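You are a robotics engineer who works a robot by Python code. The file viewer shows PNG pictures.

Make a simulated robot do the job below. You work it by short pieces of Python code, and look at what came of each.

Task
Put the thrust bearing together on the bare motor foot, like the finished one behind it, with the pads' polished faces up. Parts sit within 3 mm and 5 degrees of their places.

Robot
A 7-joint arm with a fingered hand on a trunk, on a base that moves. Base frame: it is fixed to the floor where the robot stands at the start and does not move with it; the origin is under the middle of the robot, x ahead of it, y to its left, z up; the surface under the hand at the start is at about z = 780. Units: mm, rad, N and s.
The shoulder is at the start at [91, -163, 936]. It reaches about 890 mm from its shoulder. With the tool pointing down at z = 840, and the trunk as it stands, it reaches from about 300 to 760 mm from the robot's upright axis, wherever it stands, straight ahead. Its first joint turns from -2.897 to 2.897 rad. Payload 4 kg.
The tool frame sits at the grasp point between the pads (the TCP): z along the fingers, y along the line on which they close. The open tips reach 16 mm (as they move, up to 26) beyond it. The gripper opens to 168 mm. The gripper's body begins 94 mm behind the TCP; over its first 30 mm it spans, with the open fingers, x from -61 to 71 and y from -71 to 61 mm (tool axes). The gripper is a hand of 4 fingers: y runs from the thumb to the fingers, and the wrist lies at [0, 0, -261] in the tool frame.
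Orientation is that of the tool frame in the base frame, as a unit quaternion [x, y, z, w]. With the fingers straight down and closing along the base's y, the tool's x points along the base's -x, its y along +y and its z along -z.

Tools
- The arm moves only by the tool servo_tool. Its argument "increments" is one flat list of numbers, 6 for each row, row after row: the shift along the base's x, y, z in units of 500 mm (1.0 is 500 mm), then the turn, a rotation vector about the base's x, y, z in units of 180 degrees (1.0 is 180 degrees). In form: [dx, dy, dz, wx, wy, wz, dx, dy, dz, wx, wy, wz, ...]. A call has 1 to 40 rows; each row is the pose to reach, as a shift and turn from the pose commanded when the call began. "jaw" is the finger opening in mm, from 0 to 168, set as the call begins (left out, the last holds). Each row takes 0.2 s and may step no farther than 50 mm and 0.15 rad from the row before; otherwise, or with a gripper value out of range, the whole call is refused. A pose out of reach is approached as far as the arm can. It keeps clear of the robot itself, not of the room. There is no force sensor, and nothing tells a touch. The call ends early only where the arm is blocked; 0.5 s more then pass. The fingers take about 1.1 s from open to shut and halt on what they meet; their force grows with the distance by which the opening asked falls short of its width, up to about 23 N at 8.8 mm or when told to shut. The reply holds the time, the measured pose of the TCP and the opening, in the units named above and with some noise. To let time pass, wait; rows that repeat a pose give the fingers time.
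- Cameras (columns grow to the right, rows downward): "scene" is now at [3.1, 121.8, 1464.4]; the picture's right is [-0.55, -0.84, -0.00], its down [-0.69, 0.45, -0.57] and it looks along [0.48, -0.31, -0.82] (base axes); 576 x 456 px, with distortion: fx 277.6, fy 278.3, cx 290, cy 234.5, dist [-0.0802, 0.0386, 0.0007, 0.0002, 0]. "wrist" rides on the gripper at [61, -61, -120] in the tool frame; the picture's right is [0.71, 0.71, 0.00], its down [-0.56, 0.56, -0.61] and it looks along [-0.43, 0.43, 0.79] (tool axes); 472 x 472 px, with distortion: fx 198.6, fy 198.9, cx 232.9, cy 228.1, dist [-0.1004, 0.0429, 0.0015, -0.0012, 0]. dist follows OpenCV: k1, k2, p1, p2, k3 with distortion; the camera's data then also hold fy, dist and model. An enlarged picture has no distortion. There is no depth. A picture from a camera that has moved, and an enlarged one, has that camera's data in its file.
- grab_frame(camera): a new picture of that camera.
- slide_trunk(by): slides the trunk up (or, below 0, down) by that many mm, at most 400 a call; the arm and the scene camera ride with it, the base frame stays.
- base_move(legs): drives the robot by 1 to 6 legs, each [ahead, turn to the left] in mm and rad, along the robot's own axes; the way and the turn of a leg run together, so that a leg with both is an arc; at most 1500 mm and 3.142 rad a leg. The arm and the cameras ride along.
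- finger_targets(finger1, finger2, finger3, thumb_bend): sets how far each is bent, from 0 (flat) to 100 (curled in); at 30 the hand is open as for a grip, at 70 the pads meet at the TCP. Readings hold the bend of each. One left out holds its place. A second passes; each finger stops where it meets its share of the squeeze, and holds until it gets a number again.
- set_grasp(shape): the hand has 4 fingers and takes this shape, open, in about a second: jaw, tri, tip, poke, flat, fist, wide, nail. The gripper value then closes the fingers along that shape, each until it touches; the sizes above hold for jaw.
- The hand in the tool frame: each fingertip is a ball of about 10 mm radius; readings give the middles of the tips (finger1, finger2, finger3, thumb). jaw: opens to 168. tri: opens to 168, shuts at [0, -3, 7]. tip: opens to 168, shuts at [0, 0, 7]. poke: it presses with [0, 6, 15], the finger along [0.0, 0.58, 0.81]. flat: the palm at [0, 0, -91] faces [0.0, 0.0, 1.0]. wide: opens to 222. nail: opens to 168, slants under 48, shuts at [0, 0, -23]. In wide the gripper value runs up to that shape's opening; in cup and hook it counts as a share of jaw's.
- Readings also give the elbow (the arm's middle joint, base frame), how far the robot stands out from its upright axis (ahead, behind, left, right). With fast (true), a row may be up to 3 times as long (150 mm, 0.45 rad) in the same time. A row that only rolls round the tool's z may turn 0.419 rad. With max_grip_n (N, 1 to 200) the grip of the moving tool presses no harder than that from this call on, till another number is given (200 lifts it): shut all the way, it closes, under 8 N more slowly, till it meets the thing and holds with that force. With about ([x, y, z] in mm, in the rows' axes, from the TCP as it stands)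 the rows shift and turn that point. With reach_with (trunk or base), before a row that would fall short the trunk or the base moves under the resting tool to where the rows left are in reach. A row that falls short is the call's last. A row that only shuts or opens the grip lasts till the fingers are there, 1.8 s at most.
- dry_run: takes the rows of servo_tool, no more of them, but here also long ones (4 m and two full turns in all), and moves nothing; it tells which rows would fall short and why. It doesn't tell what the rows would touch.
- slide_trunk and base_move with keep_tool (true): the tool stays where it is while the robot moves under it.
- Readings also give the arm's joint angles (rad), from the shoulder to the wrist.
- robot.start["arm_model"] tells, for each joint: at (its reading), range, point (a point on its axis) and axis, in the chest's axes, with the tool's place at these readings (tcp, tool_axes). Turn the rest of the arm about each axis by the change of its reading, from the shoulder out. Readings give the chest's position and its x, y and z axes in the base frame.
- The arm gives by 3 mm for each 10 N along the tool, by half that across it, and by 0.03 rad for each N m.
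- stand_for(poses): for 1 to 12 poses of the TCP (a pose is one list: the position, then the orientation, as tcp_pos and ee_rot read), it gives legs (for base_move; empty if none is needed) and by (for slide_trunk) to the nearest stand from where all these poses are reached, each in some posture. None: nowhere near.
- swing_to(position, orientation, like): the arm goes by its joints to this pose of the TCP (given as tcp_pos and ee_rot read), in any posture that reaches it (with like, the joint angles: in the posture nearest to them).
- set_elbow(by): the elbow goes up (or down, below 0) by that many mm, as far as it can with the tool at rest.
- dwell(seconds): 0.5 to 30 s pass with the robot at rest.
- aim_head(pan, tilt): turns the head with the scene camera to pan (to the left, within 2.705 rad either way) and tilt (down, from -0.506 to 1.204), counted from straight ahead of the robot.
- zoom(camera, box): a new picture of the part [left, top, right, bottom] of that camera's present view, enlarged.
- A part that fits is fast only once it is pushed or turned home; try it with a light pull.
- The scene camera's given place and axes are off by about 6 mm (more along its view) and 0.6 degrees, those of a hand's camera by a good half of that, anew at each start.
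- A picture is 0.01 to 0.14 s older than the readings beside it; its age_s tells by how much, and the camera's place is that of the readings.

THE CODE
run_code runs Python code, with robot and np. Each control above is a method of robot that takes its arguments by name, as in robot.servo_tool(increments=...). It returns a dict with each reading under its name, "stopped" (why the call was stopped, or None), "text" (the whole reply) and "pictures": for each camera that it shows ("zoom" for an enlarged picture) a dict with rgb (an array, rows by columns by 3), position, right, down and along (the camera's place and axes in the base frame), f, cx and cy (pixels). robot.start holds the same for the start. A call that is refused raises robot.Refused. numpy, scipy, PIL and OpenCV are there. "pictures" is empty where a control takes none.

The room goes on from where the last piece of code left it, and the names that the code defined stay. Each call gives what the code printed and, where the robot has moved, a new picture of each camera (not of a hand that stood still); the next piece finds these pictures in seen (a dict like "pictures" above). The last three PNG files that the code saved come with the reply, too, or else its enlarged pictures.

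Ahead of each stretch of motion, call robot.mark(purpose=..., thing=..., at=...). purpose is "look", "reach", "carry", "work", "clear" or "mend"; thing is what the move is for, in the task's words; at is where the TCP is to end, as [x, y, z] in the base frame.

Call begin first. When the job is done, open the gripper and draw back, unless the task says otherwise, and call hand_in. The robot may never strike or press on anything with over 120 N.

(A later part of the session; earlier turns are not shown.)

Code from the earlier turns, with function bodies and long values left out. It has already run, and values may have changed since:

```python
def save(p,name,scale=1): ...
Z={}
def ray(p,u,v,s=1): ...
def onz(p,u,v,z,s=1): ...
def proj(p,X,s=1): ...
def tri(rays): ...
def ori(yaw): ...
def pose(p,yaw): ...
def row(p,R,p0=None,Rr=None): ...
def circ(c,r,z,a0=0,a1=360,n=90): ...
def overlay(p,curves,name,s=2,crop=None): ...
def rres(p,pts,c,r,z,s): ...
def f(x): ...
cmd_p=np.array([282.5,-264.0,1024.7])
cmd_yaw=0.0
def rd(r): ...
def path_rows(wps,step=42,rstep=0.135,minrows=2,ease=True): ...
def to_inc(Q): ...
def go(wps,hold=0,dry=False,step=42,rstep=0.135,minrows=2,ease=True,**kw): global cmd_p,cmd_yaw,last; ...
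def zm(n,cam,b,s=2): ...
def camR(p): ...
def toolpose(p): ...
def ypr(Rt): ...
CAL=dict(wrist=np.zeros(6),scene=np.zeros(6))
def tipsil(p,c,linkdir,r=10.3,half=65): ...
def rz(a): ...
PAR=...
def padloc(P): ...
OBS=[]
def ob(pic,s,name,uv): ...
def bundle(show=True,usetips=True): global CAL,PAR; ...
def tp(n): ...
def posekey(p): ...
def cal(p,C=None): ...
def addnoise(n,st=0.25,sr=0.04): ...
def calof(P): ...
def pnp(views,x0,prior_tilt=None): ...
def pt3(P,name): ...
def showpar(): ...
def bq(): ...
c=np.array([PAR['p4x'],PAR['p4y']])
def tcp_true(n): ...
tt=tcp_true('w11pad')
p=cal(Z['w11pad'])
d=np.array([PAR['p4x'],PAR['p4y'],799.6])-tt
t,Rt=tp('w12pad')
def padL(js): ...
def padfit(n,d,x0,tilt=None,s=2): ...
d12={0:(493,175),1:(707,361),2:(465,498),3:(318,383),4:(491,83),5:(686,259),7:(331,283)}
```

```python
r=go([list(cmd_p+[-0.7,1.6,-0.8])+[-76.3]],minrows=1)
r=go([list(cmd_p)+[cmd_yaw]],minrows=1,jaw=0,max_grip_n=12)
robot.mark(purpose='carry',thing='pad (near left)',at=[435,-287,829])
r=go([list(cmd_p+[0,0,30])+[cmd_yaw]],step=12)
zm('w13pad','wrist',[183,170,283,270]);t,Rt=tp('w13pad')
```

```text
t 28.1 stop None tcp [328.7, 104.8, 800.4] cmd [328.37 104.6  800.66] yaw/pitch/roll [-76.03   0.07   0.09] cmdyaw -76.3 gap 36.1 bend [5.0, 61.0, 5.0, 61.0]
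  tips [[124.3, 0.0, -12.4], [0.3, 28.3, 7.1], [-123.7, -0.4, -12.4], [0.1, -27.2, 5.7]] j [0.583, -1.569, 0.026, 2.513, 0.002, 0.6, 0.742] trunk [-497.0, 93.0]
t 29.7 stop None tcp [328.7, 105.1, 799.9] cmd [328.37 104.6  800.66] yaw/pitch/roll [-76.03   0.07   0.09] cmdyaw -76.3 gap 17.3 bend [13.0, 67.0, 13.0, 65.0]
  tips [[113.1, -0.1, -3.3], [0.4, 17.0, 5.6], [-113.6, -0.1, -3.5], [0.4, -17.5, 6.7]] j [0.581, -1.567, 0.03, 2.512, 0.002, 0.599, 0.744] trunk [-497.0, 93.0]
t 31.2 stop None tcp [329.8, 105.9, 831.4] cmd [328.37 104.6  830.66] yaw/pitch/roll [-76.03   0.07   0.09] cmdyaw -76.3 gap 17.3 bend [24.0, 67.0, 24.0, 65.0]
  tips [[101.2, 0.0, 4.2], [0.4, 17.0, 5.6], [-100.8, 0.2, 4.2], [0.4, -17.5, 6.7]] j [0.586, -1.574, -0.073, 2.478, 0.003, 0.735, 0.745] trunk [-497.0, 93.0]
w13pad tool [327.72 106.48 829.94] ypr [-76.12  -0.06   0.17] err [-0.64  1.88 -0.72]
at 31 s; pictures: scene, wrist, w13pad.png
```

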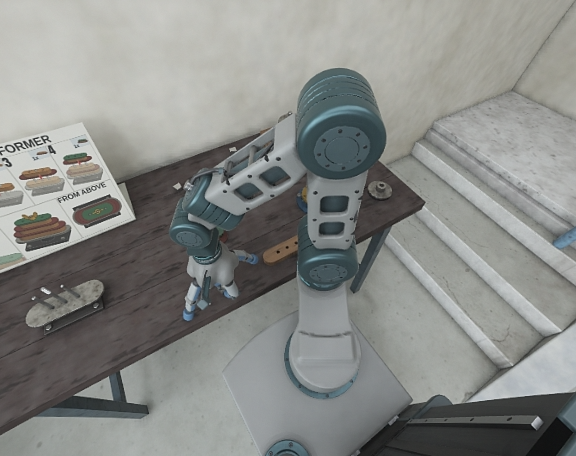

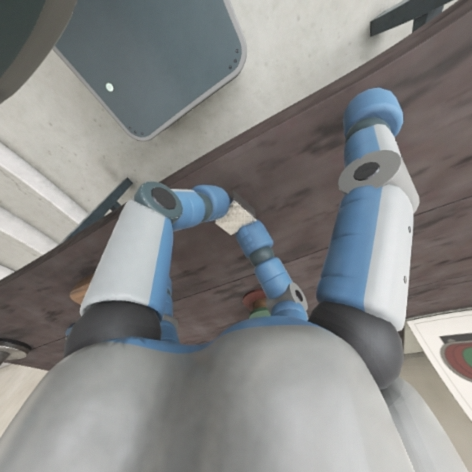

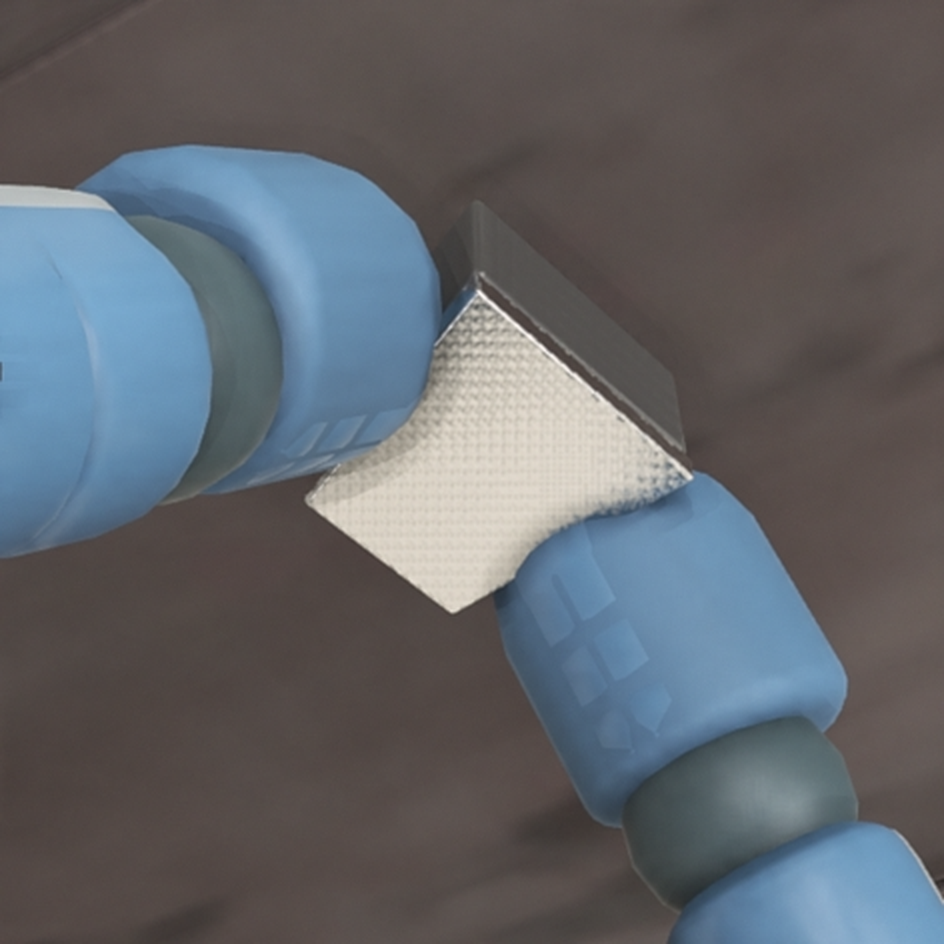

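```python
x=padfit('w13pad',{0:(478,291),1:(693,478),2:(453,614),3:(305,500),4:(477,200),5:(673,376)},[328,105,811,104,0,0])
W=[[345,60,880,-66],[425,-220,905,-8],[435,-286,896,-2]]
go(W,dry=True)
r=go(W,step=40)
zm('w14','wrist',[163,110,303,250]);t,Rt=tp('w14')
```

```text
pad [327.48 106.7  811.2  103.83   0.75  -0.37] maxres 0.84 sd [0.41 0.23 0.61 0.36 0.57 0.57] 
 rel world [ -0.25   0.22 -18.74] rel tool [ 0.29 -0.24 18.74]
14 every row is in reach
fingertips at the last pose, as now bent (base frame): [[334.0, -282.0, 891.0], [436.0, -269.0, 889.0], [536.0, -289.0, 891.0], [435.0, -303.0, 889.0]]
t 34.6 stop None tcp [435.6, -286.5, 896.2] cmd [ 435. -286.  896.] yaw/pitch/roll [-2.06 -0.   -0.11] cmdyaw -2.0 gap 17.3 bend [27.0, 67.0, 27.0, 65.0]
  tips [[96.3, 0.0, 4.8], [0.4, 17.0, 5.6], [-97.0, -0.5, 4.8], [0.4, -17.5, 6.7]] j [1.309, -0.946, 0.201, 1.885, 0.002, 1.056, -1.897] trunk [-497.0, 93.0]
w14 tool [ 434.74 -286.08  893.02] ypr [-2.11 -0.02 -0.09] err [-0.26 -0.08 -2.98]
at 35 s; pictures: scene, wrist, w14.png
```

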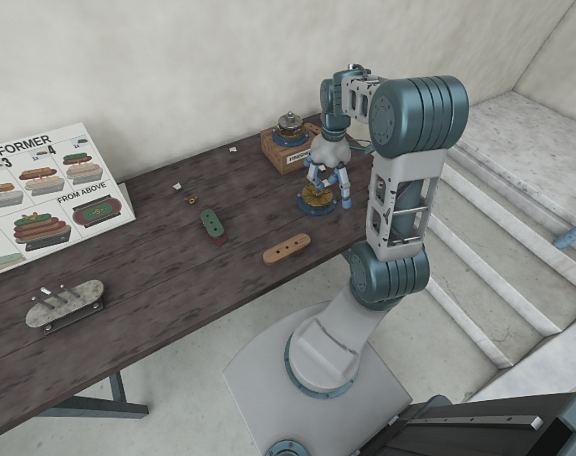

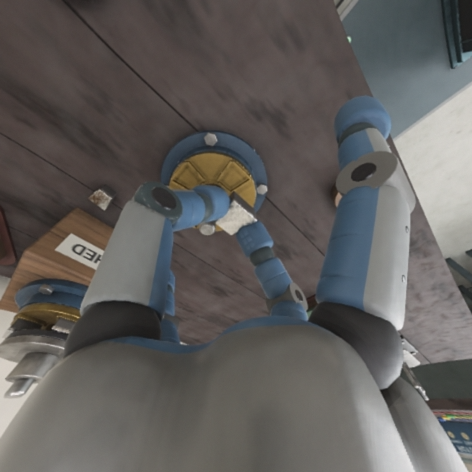

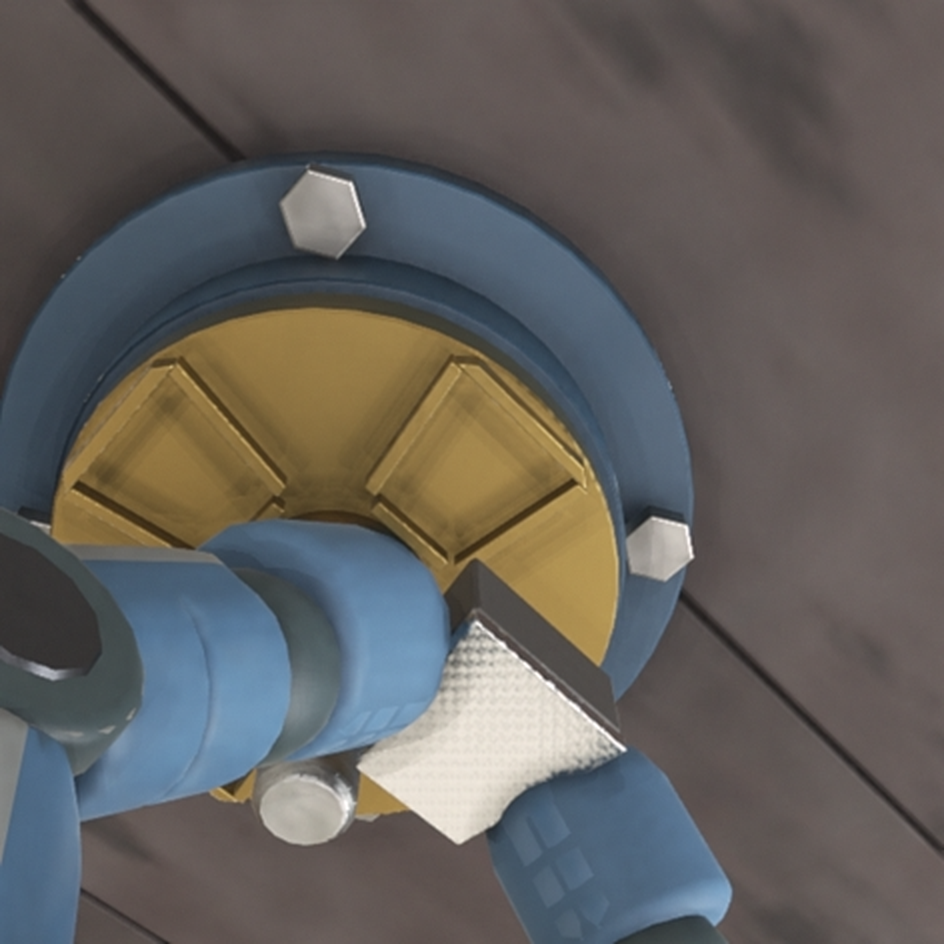

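```python
ob('w14',2,('bolt',2),(323,212));ob('w14',2,('bolt',3),(660,548));ob('w14',2,('post',),(302,808));addnoise('w14',0.45,0.06)
r=go([[435.5,-286.6,838,-1.8]],step=18)
zm('w15','wrist',[188,170,278,260]);t,Rt=tp('w15');zm('s15','scene',[292,175,342,218])
```

```text
t 36.2 stop None tcp [436.0, -285.9, 837.0] cmd [ 435.5 -286.6  838. ] yaw/pitch/roll [-1.72  0.23 -0.12] cmdyaw -1.8 gap 17.3 bend [27.0, 67.0, 27.0, 65.0]
  tips [[96.3, 0.0, 4.8], [0.4, 17.0, 5.6], [-97.0, -0.5, 4.8], [0.4, -17.5, 6.7]] j [1.309, -0.949, 0.309, 1.96, 0.002, 0.873, -1.902] trunk [-497.0, 93.0]
w15 tool [ 436.18 -286.7   835.97] ypr [-1.7   0.05 -0.08] err [ 0.68 -0.1  -2.03]
at 36 s; pictures: scene, wrist, w15.png, s15.png
```

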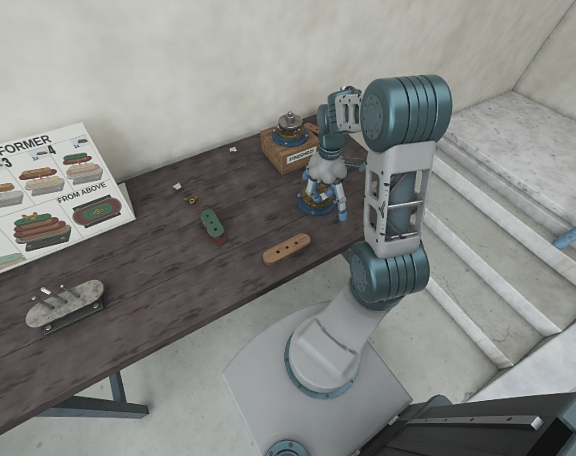

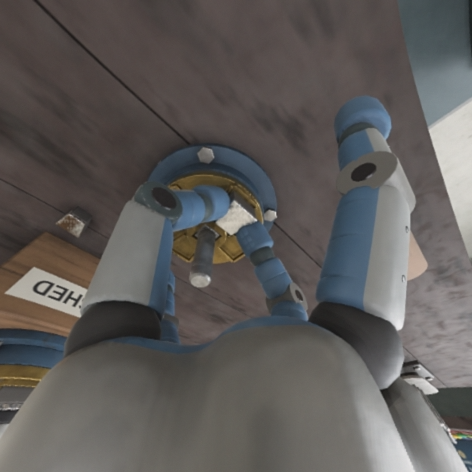

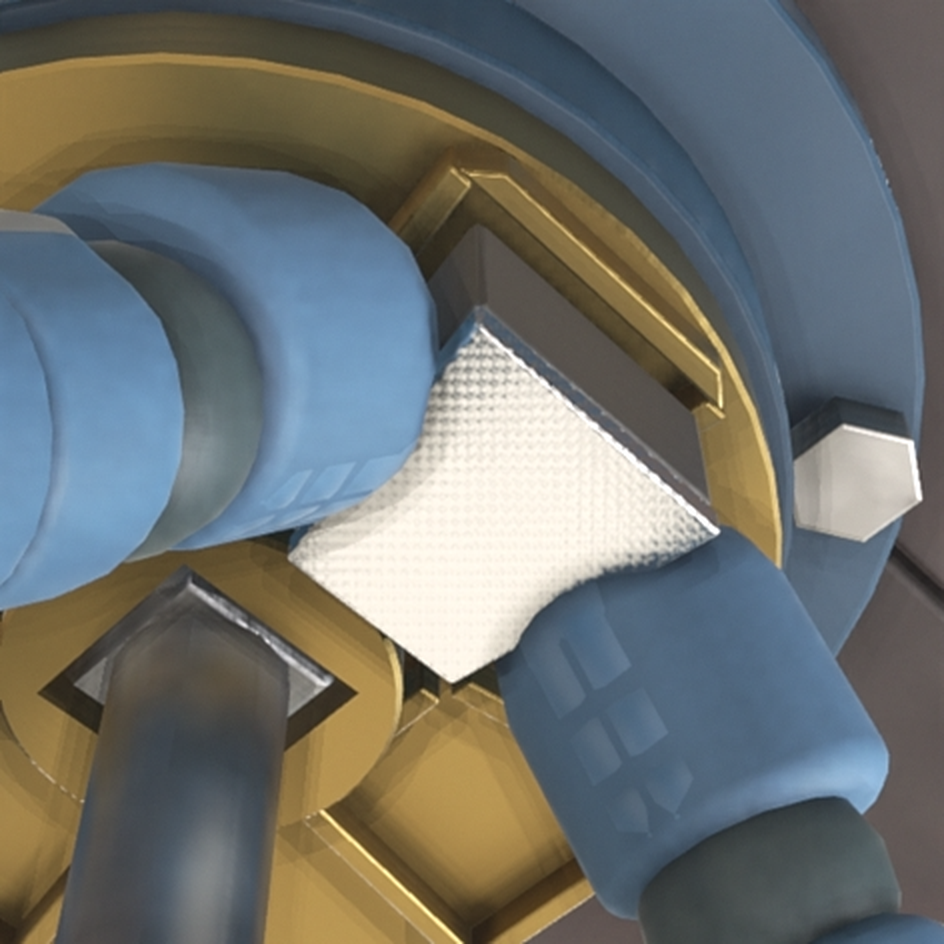

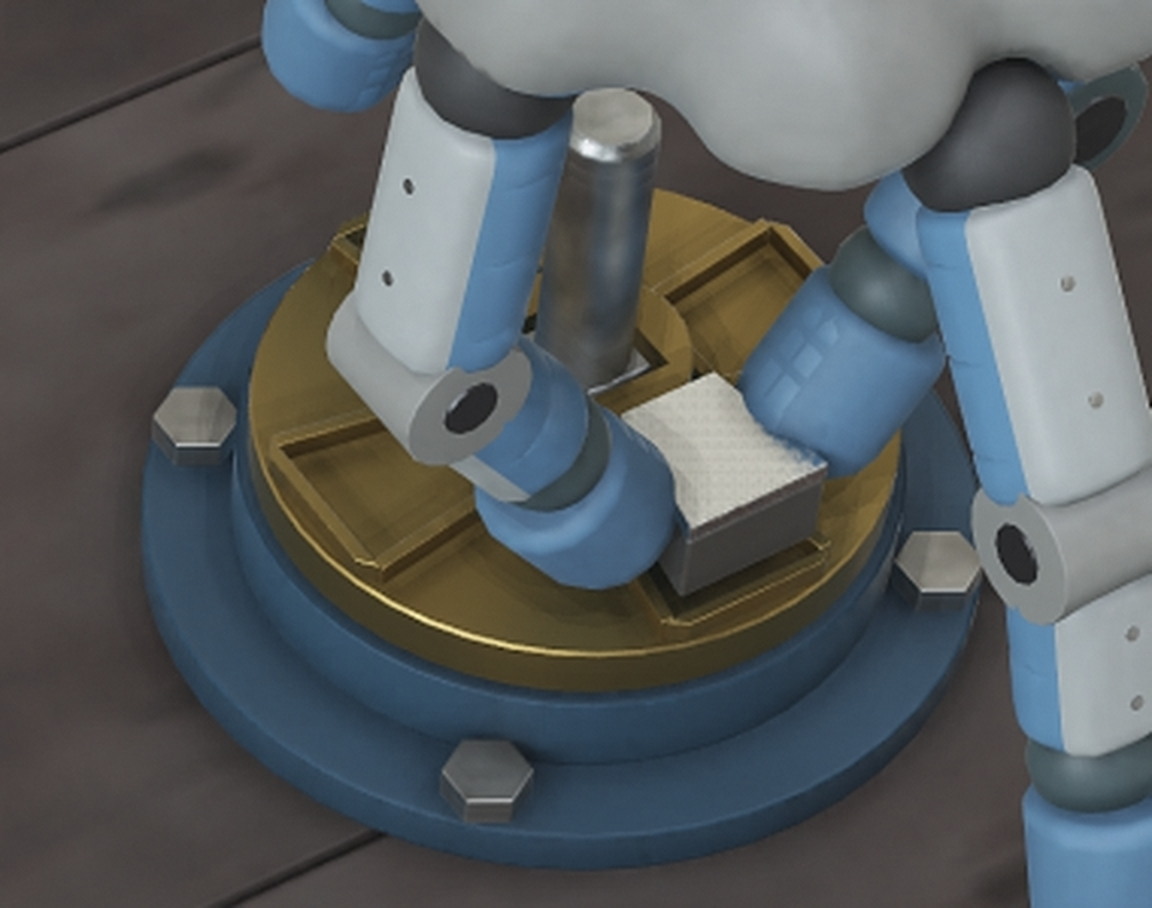

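```python
for nm,uv in [(('kp',2,1),(471,183)),(('kp',2,-1),(706,405)),(('khole',2),(185,565)),(('khole',3),(357,692)),(('khole',1),(38,692)),(('bolt',3),(858,483))]: ob('w15',2,nm,uv)
for nm,uv in [(('kp',2,1),(812,541)),(('kp',2,-1),(679,613)),(('kp',1,-1),(281,447)),(('kp',3,1),(769,231)),(('bolt',3),(487,771)),(('bolt',2),(937,560)),(('bolt',0),(195,414)),(('post',),(614,116))]: ob('s15',2,nm,uv)
addnoise('w15',0.45,0.06);addnoise('s15',0.45,0.03);bq()
RC=32.85
def pocket(k): return np.r_[np.array([PAR['kx'],PAR['ky']])+rz(PAR['kpsi']+90*k)@[RC,0],PAR['zt']+PAR['fH']+8.7]
def padfit2(views,k,x0=None,tilt=None):
    x0=list(pocket(k)+[0,0,6])+[PAR['kpsi']+90*k,0,0] if x0 is None else x0
    x,e,sd=pnp([(n,2,padL(list(d)),list(d.values())) for n,d in views],x0,tilt)
    print('pad',x,'maxres',round(e,2),'sd',sd,'\n pad - pocket',x[:3]-pocket(k),'dyaw',round(x[3]-PAR['kpsi']-90*k,2));return x
dw={0:(479,326),1:(719,533),2:(452,684),3:(288,557),4:(478,224),5:(696,419)}
ds={1:(691,529),0:(826,464),3:(716,372),2:(622,415),5:(683,596),4:(817,535)}
padfit2([('w15',dw)],2);x=padfit2([('w15',dw),('s15',ds)],2);print(tcp_true('w15'))
```

```text
zt 780.63±1.53; pa 8.37±0.09; pb 12.22±0.08; pL 23.73±0.13; pH 15.24±0.22; ca 9.41±0.04; cH 21.40±0.29; fH 21.52±0.35; fP 90.94±0.39; fa 8.74±0.09; bR 59.08±0.14; bH 12.16±0.40; rH 30.71±0.88; tr 43.63±0.25; tz 3.82±1.51; tR 12.62±0.27; cx 683.25±0.39; cy -84.57±0.20; cpsi 23.43±0.13; fx 467.80±0.40; fy -287.70±0.28; fpsi -2.12±0.10; rx 385.58±0.61; ry -495.09±0.62; p1x 573.46±0.58; p1y -387.68±0.48; p1f -8.40±0.50; p2x 839.71±0.82; p2y -163.44±0.48; p2f -104.24±1.17; p3x 764.13±0.62; p3y 81.32±0.38; p3f 11.25±0.68; p4x 327.79±0.46; p4y 105.31±0.41; p4f 103.77±0.25; w0 -0.53±0.34; w1 -2.56±0.97; w2 1.04±1.25; w3 -0.13±0.06; w4 -0.02±0.07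; w5 0.14±0.06; s0 2.44±1.44; s1 1.56±1.77; s2 -8.28±1.54; s3 0.04±0.10; s4 0.05±0.09; s5 -0.46±0.05; kx 468.09±0.41; ky -287.86±0.30; kpsi -1.86±0.13; ro 45.25±0.14; po 13.19±0.07; hr 12.18±0.33
('pad1', ('padb', 1, 3), array([-0.54,  0.17]))
('foot2', ('sq', 0), array([-0.13, -0.9 ]))
('foot2', ('sq', 2), array([-0.49, -0.06]))
('w6foot', ('sq', 0), array([-0.19,  0.46]))
('s6', ('bolt', 2), array([-0.46,  0.33]))
('s15', ('kp', 2, 1), array([1.06, 0.91]))
('s15', ('kp', 2, -1), array([-0.77,  0.29]))
('s15', ('kp', 3, 1), array([ 0.02, -0.58]))
('s15', ('bolt', 2), array([ 0.54, -0.21]))
('s15', ('post',), array([-0.51, -0.08]))
('s1hand', 2, array([-0.47,  0.15]))

pad [ 435.6  -286.21  816.93  178.37    0.54   -0.09] maxres 1.11 sd [0.31 0.35 0.61 0.36 0.57 0.57] 
 pad - pocket [0.34 0.59 6.08] dyaw 0.23
pad [ 435.15 -286.68  817.75  178.25    0.45    0.22] maxres 1.62 sd [0.15 0.16 0.22 0.33 0.52 0.51] 
 pad - pocket [-0.1   0.11  6.91] dyaw 0.11
[ 435.74 -286.53  835.81]
at 36 s; pictures: none, as the robot has not moved
```

```python
r=go([[435.45,-286.85,830.6,-1.9]],step=3,ease=False)
zm('w16','wrist',[188,170,278,260]);t,Rt=tp('w16');zm('s16','scene',[292,175,342,218])
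```

```text
t 37.2 stop None tcp [436.5, -285.7, 830.2] cmd [ 435.45 -286.85  830.6 ] yaw/pitch/roll [-1.72  0.11 -0.12] cmdyaw -1.9 gap 17.4 bend [27.0, 67.0, 27.0, 65.0]
  tips [[96.3, 0.0, 4.8], [0.4, 17.0, 5.6], [-97.0, -0.5, 4.8], [0.4, -17.5, 6.7]] j [1.309, -0.949, 0.323, 1.969, 0.002, 0.85, -1.902] trunk [-497.0, 93.0]
w16 tool [ 436.84 -285.05  828.32] ypr [-1.75  0.14 -0.03] err [ 1.39  1.8  -2.28]
at 37 s; pictures: scene, wrist, w16.png, s16.png
```

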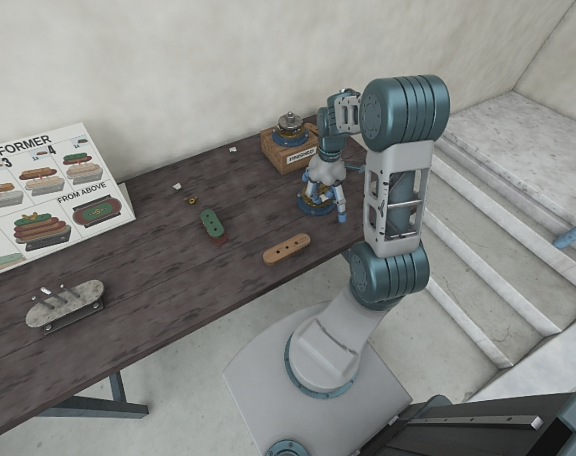

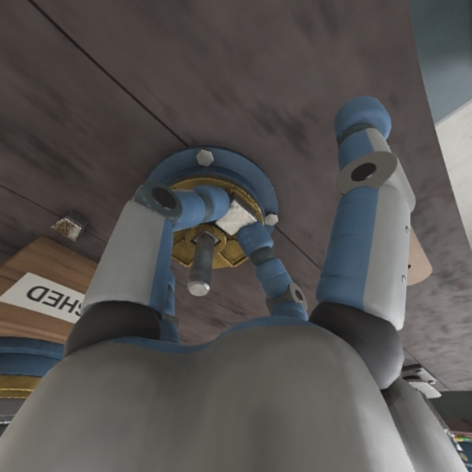

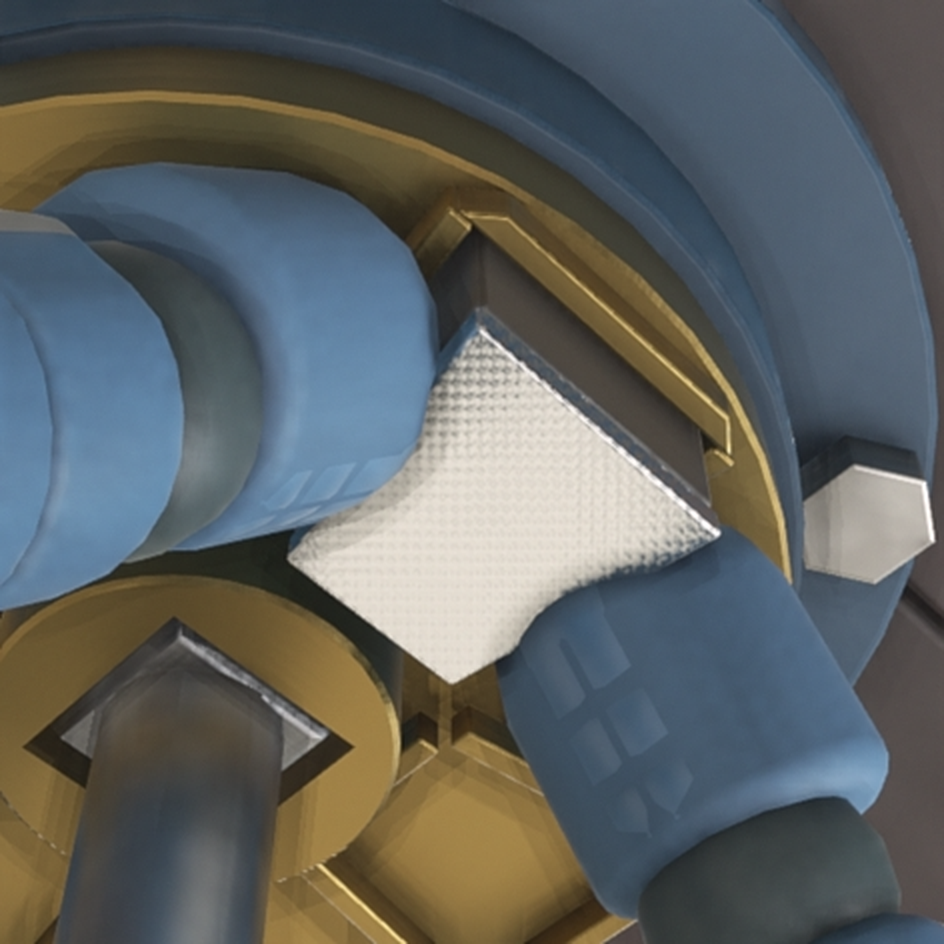

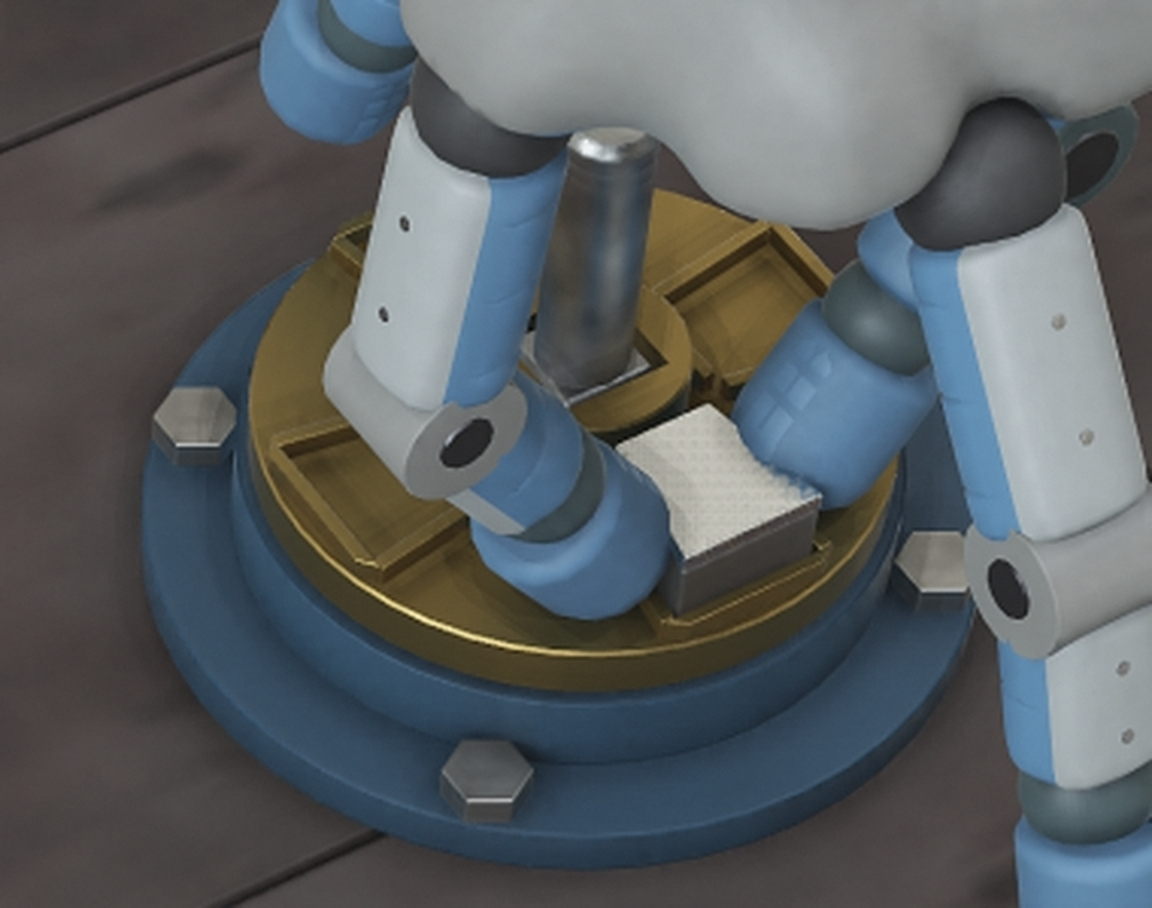

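```python
for nm,uv in [(('kp',2,1),(471,227)),(('kp',2,-1),(714,451)),(('khole',2),(176,618)),(('khole',3),(354,747)),(('khole',1),(23,747)),(('bolt',3),(869,524))]: ob('w16',2,nm,uv)
addnoise('w16',0.6,0.06)
OBS[:]=[o for o in OBS if not(o[0]=='s15' and o[2][0]=='kp' and o[2][1]==2) and not (o[0]=='foot2' and o[2][0]=='sq')]
bq();print(posekey(Z['s16']),posekey(Z['s15']))
dw={0:(479,326),1:(720,533),2:(452,685),3:(288,557)}
x=padfit2([('w16',dw),('s16',{1:(685,559),0:(821,496),3:(708,404),2:(614,447)})],2);print(tcp_true('w16'))
```

```text
zt 780.68±1.52; pa 8.37±0.09; pb 12.22±0.08; pL 23.73±0.13; pH 15.23±0.22; ca 9.40±0.04; cH 21.33±0.29; fH 21.44±0.34; fP 90.85±0.39; fa 8.75±0.09; bR 59.10±0.14; bH 12.03±0.39; rH 30.53±0.88; tr 43.64±0.25; tz 3.90±1.50; tR 12.62±0.27; cx 683.18±0.38; cy -84.54±0.20; cpsi 23.41±0.13; fx 467.80±0.39; fy -287.59±0.28; fpsi -2.14±0.10; rx 385.48±0.60; ry -495.01±0.62; p1x 573.26±0.57; p1y -387.51±0.48; p1f -8.41±0.50; p2x 839.45±0.82; p2y -163.37±0.48; p2f -104.26±1.17; p3x 764.05±0.62; p3y 81.34±0.38; p3f 11.23±0.68; p4x 327.77±0.45; p4y 105.40±0.41; p4f 103.75±0.25; w0 -0.44±0.34; w1 -2.61±0.96; w2 0.97±1.24; w3 -0.13±0.06; w4 -0.03±0.07; w5 0.16±0.06; s0 2.51±1.44; s1 1.34±1.79; s2 -8.39±1.53; s3 0.01±0.10; s4 0.04±0.09; s5 -0.45±0.05; kx 468.06±0.40; ky -287.69±0.29; kpsi -1.94±0.13; ro 45.25±0.14; po 13.22±0.07; hr 12.11±0.34
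('pad1', ('padb', 1, 3), array([-0.58,  0.12]))
('w6foot', ('sq', 0), array([-0.19,  0.47]))
('s6', ('bolt', 2), array([-0.55,  0.29]))
('s15', ('bolt', 2), array([ 0.59, -0.06]))
('s15', ('post',), array([-0.5 ,  0.06]))

(np.float64(3.1), np.float64(121.8), np.float64(1461.2)) (np.float64(3.3), np.float64(121.8), np.float64(1461.2))
pad [ 435.11 -286.07  810.55  178.48   -0.31   -0.58] maxres 0.71 sd [0.26 0.28 0.27 0.39 0.73 0.87] 
 pad - pocket [-0.12  0.51 -0.27] dyaw 0.42
[ 436.08 -286.02  828.43]
at 37 s; pictures: none, as the robot has not moved
```

```python
robot.mark(purpose='clear',thing='pad (near left)',at=[436,-287,903])
r=go([list(cmd_p)+[cmd_yaw]],minrows=1,jaw=32)
r=go([[435.5,-286.9,860,-1.9],[442,-293,905,-8]],step=30,max_grip_n=7)
zm('w17','wrist',[143,120,283,260]);t,Rt=tp('w17')
```

```text
t 38.6 stop None tcp [436.4, -285.7, 829.9] cmd [ 435.45 -286.85  830.6 ] yaw/pitch/roll [-1.72  0.23 -0.12] cmdyaw -1.9 gap 31.8 bend [7.0, 62.0, 7.0, 63.0]
  tips [[122.6, -0.4, -11.0], [0.1, 26.7, 7.2], [-122.4, -0.4, -10.9], [0.2, -25.5, 6.5]] j [1.309, -0.949, 0.325, 1.969, 0.002, 0.85, -1.902] trunk [-497.0, 93.0]
t 40.1 stop None tcp [442.2, -294.1, 905.7] cmd [ 442. -293.  905.] yaw/pitch/roll [-8.14 -0.11  0.01] cmdyaw -8.0 gap 31.8 bend [4.0, 62.0, 4.0, 63.0]
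  tips [[123.5, 0.1, -13.2], [0.1, 26.7, 7.2], [-124.6, 0.4, -13.0], [0.2, -25.5, 6.5]] j [1.267, -0.88, 0.202, 1.845, -0.002, 1.094, -1.815] trunk [-497.0, 93.0]
w17 tool [ 442.53 -293.04  904.25] ypr [-8.09  0.02 -0.03] err [ 0.53 -0.04 -0.75]
at 40 s; pictures: scene, wrist, w17.png
```

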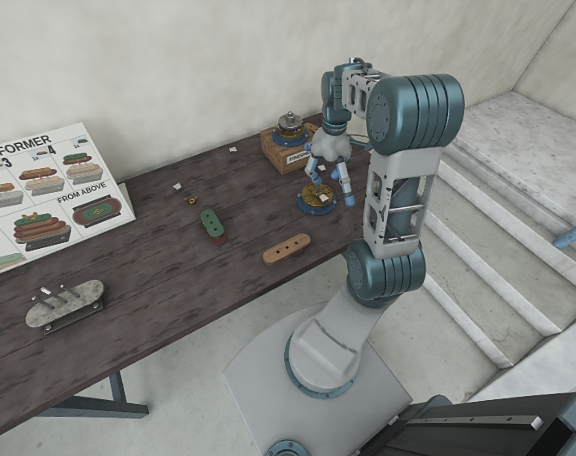

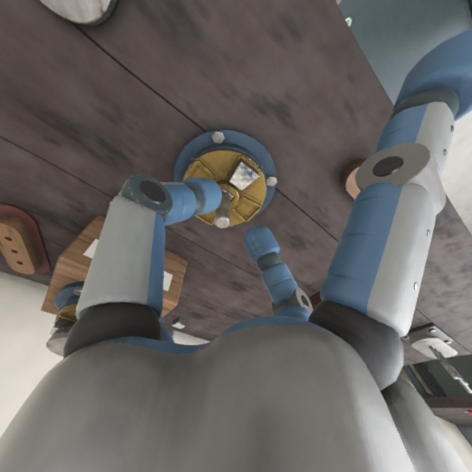

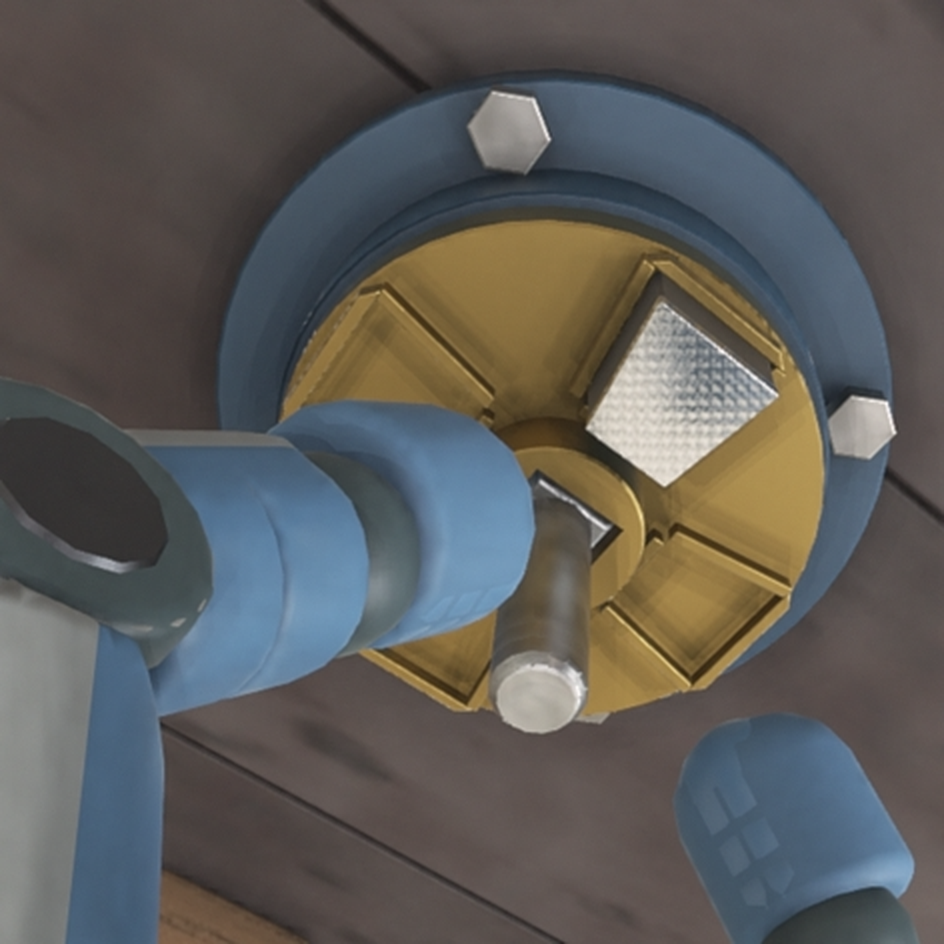

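```python
robot.mark(purpose='reach',thing='pad (beside the box)',at=[554,-385,800])
r=robot.finger_targets(finger1=52.5,finger2=59,finger3=59,thumb_bend=52.5);last=r;rd(r)
ph=PAR['p1f'];u=np.array([np.cos(np.radians(ph)),np.sin(np.radians(ph))]);A1=np.array([PAR['p1x'],PAR['p1y']])-19.7*u;print(A1)
```

```text
t 41.4 stop None tcp [442.2, -293.8, 905.6] cmd [ 442. -293.  905.] yaw/pitch/roll [-8.02 -0.11  0.01] cmdyaw -8.0 gap 101.5 bend [17.0, 59.0, 17.0, 56.0]
  tips [[110.6, -0.2, -2.2], [-0.4, 32.3, 7.5], [-109.9, 0.0, -0.9], [-0.1, -38.7, 7.7]] j [1.267, -0.881, 0.202, 1.845, -0.002, 1.094, -1.815] trunk [-497.0, 93.0]
[ 553.77 -384.63]
at 41 s; pictures: scene, wrist
```

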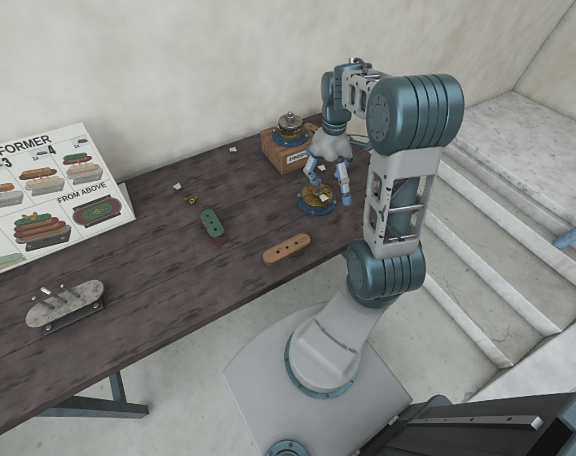

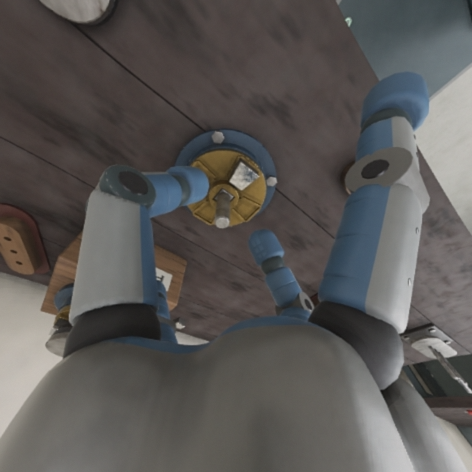

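```python
r=go([[500,-341,906,-32],[553.3,-384.6,895,-53.4]],step=30,max_grip_n=8)
zm('w18','wrist',[143,120,323,300]);t,Rt=tp('w18')
```

```text
t 43.6 stop None tcp [552.6, -384.1, 894.4] cmd [ 553.3 -384.6  895. ] yaw/pitch/roll [-53.34  -0.1    0.31] cmdyaw -53.4 gap 77.8 bend [36.0, 59.0, 39.0, 52.0]
  tips [[79.8, 0.2, 11.5], [-0.4, 32.3, 7.5], [-74.2, 0.7, 13.1], [-0.1, -47.4, 6.7]] j [1.028, -0.49, 0.66, 1.194, -0.007, 1.285, -1.171] trunk [-497.0, 93.0]
w18 tool [ 552.73 -382.04  895.04] ypr [-53.28  -0.03   0.19] err [-0.57  2.56  0.04]
at 44 s; pictures: scene, wrist, w18.png
```

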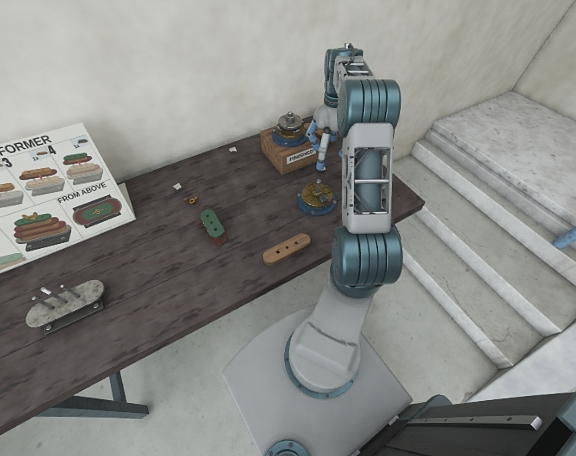

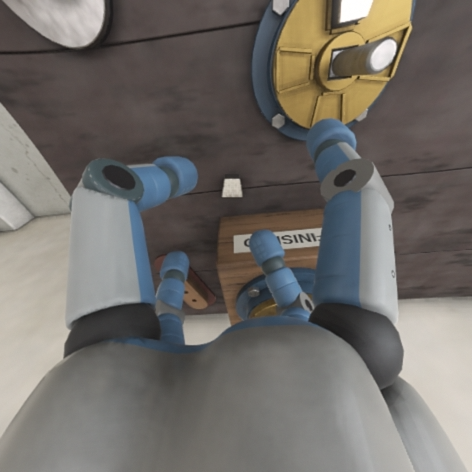

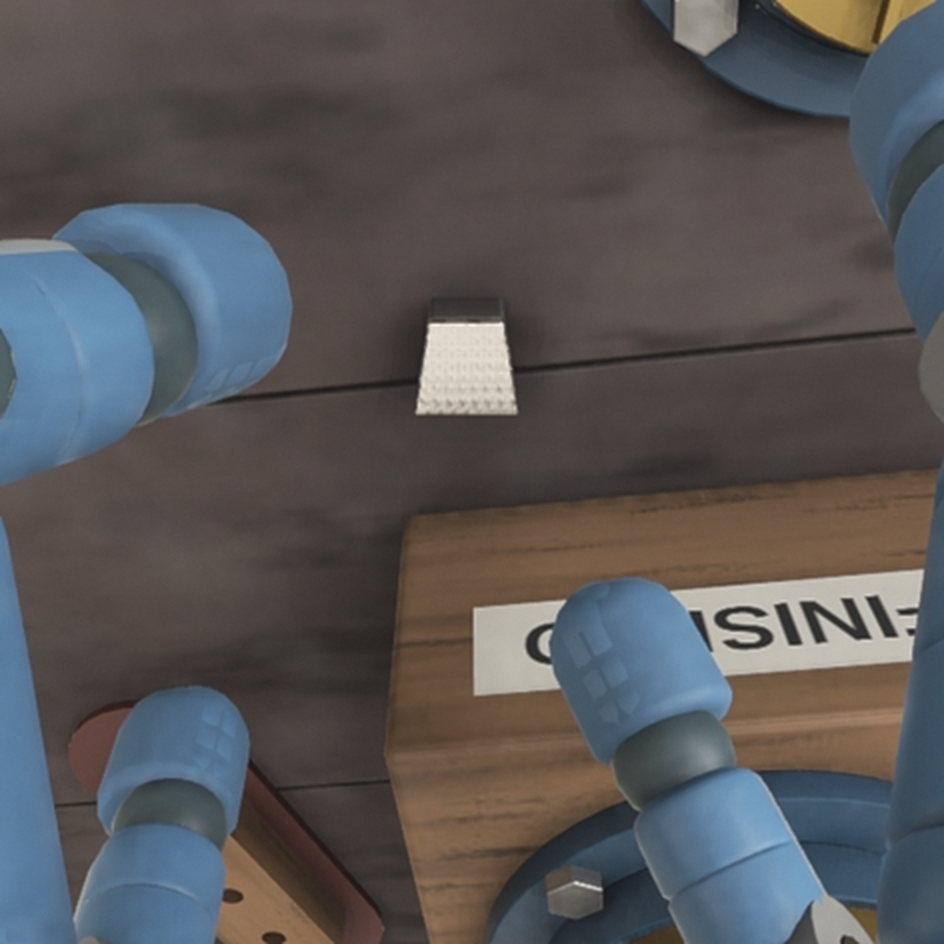

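```python
r=go([[553.5,-385.6,852,-53.4]],step=12,max_grip_n=14)
zm('w19','wrist',[143,140,323,320]);t,Rt=tp('w19')
```

```text
t 45.3 stop None tcp [554.3, -385.5, 851.6] cmd [ 553.5 -385.6  852. ] yaw/pitch/roll [-53.23  -0.1    0.31] cmdyaw -53.4 gap 67.0 bend [42.0, 59.0, 53.0, 52.0]
  tips [[66.1, 0.9, 11.7], [-0.4, 32.3, 7.5], [-43.1, 0.9, 11.9], [-0.1, -47.4, 6.7]] j [1.04, -0.506, 0.71, 1.264, -0.005, 1.166, -1.173] trunk [-497.0, 93.0]
w19 tool [ 553.07 -385.42  851.09] ypr [-53.19  -0.06   0.12] err [-0.43  0.18 -0.91]
at 45 s; pictures: scene, wrist, w19.png
```

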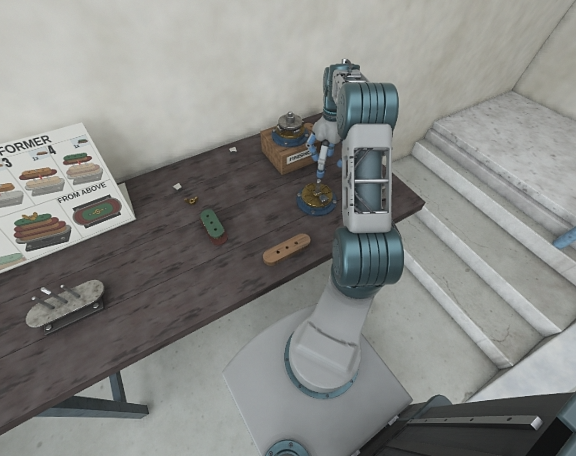

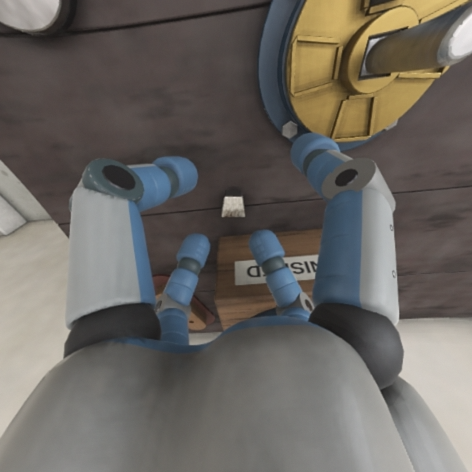

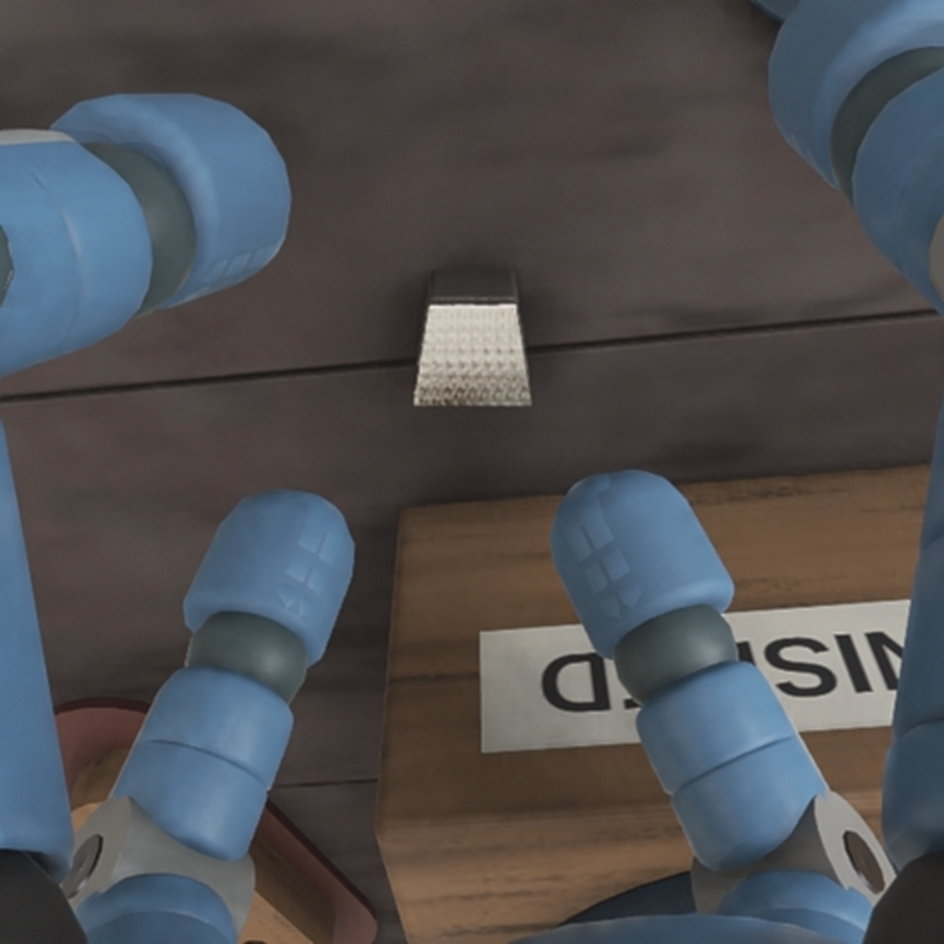

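```python
r=robot.finger_targets(finger1=53,finger3=59);last=r;rd(r)
```

```text
t 46.7 stop None tcp [554.3, -385.5, 851.8] cmd [ 553.5 -385.6  852. ] yaw/pitch/roll [-53.23  -0.1    0.31] cmdyaw -53.4 gap 56.9 bend [49.0, 59.0, 58.0, 52.0]
  tips [[54.3, 0.1, 10.3], [-0.4, 32.3, 7.5], [-34.4, 0.1, 7.8], [-0.1, -47.4, 6.7]] j [1.04, -0.506, 0.71, 1.264, -0.005, 1.166, -1.173] trunk [-497.0, 93.0]
at 47 s; pictures: scene, wrist
```

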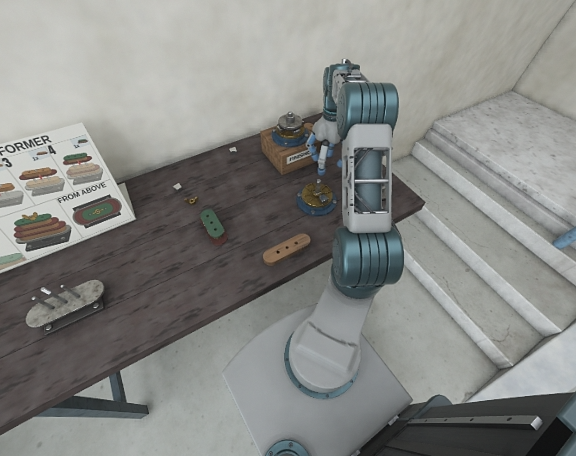

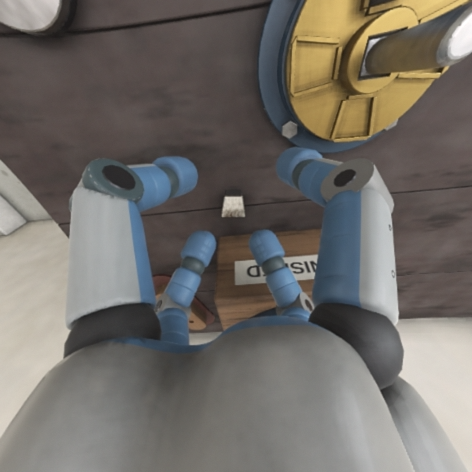

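```python
for j,uv in {0:(532,406),1:(413,406),2:(429,305),3:(516,305),6:(432,268),7:(514,268)}.items(): ob('w19',2,('pad' if j<4 else 'padb',1,j%4),uv)
for j,uv in {0:(518,415),1:(415,415),2:(429,323),3:(503,322)}.items(): ob('w18',2,('pad',1,j),uv)
addnoise('w19',0.5,0.06);addnoise('w18',0.5,0.06);bq()
p=cal(Z['w19']);b0=onz(p,402,509,PAR['zt'],2);b1=onz(p,940,465,PAR['zt'],2);print(b0,b1,onz(p,376,838,866.7,2))
tt=tcp_true('w19');t,Rt=toolpose(Z['w19']);print('tcp',tt)
o,d=ray(p,855,862,2);o=Rt.T@(o-tt);d=Rt.T@d;print('f2 knuckle side centre (tool)',o+d*(11-o[0])/d[0])
ph=PAR['p1f'];u=np.array([np.cos(np.radians(ph)),np.sin(np.radians(ph))]);A1=np.array([PAR['p1x'],PAR['p1y']])-19.7*u;print('axis',A1)
nb=np.array([(b1-b0)[1],-(b1-b0)[0]]);nb/=np.linalg.norm(nb)
az=np.radians(ph+45);e=np.array([np.cos(az),np.sin(az)]);kn=A1+64*e
print('clearance',(b0[:2]-kn)@nb-11*(e@nb)-12*abs(np.cross(e,nb)))
```

```text
zt 780.71±1.53; pa 8.42±0.07; pb 12.31±0.07; pL 23.84±0.11; pH 15.26±0.20; ca 9.40±0.04; cH 21.34±0.29; fH 21.46±0.34; fP 90.85±0.38; fa 8.75±0.09; bR 59.09±0.13; bH 12.05±0.39; rH 30.59±0.81; tr 43.63±0.25; tz 3.82±1.50; tR 12.62±0.27; cx 683.24±0.38; cy -84.56±0.20; cpsi 23.42±0.13; fx 467.86±0.37; fy -287.62±0.26; fpsi -2.13±0.10; rx 385.57±0.54; ry -495.01±0.61; p1x 573.40±0.49; p1y -387.54±0.38; p1f -8.37±0.28; p2x 839.54±0.80; p2y -163.38±0.47; p2f -104.24±1.16; p3x 764.10±0.62; p3y 81.32±0.38; p3f 11.24±0.67; p4x 327.80±0.44; p4y 105.29±0.39; p4f 103.75±0.25; w0 -0.47±0.32; w1 -2.62±0.96; w2 1.00±1.24; w3 -0.13±0.06; w4 -0.04±0.07; w5 0.15±0.06; s0 2.68±1.42; s1 1.33±1.77; s2 -8.30±1.51; s3 0.02±0.10; s4 0.03±0.09; s5 -0.46±0.05; kx 468.12±0.38; ky -287.71±0.27; kpsi -1.93±0.12; ro 45.24±0.13; po 13.22±0.07; hr 12.12±0.33
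('pad1', ('padb', 1, 3), array([-0.6 ,  0.17]))
('w6foot', ('sq', 0), array([-0.19,  0.47]))
('s6', ('bolt', 2), array([-0.55,  0.3 ]))
('s15', ('bolt', 2), array([ 0.59, -0.06]))
('s15', ('post',), array([-0.5 ,  0.07]))
('s1hand', 2, array([-0.46,  0.15]))

[ 623.98 -412.46  780.71] [ 629.14 -282.85  780.71] [ 628.84 -413.72  866.7 ]
tcp [ 553.13 -384.71  850.84]
f2 knuckle side centre (tool) [ 11.   59.  -46.9]
axis [ 553.91 -384.68]
clearance 5.226849348571813
at 47 s; pictures: none, as the robot has not moved
```

```python
d=np.r_[A1,818]-tt
r=go([list(cmd_p+d+[-0.4,0,0])+[-53.5]],step=10)
zm('w20','wrist',[163,160,303,300]);t,Rt=tp('w20')
```

```text
t 48.4 stop None tcp [554.0, -383.9, 819.3] cmd [ 553.88 -385.57  819.16] yaw/pitch/roll [-53.23  -0.1    0.31] cmdyaw -53.5 gap 50.6 bend [53.0, 59.0, 59.0, 52.0]
  tips [[44.7, 0.3, 7.2], [-0.4, 32.3, 7.5], [-32.2, 0.3, 6.7], [-0.1, -47.4, 6.7]] j [1.044, -0.513, 0.756, 1.306, -0.003, 1.079, -1.171] trunk [-497.0, 93.0]
w20 tool [ 553.65 -383.29  817.76] ypr [-53.21  -0.09   0.15] err [-0.22  2.28 -1.4 ]
at 48 s; pictures: scene, wrist, w20.png
```

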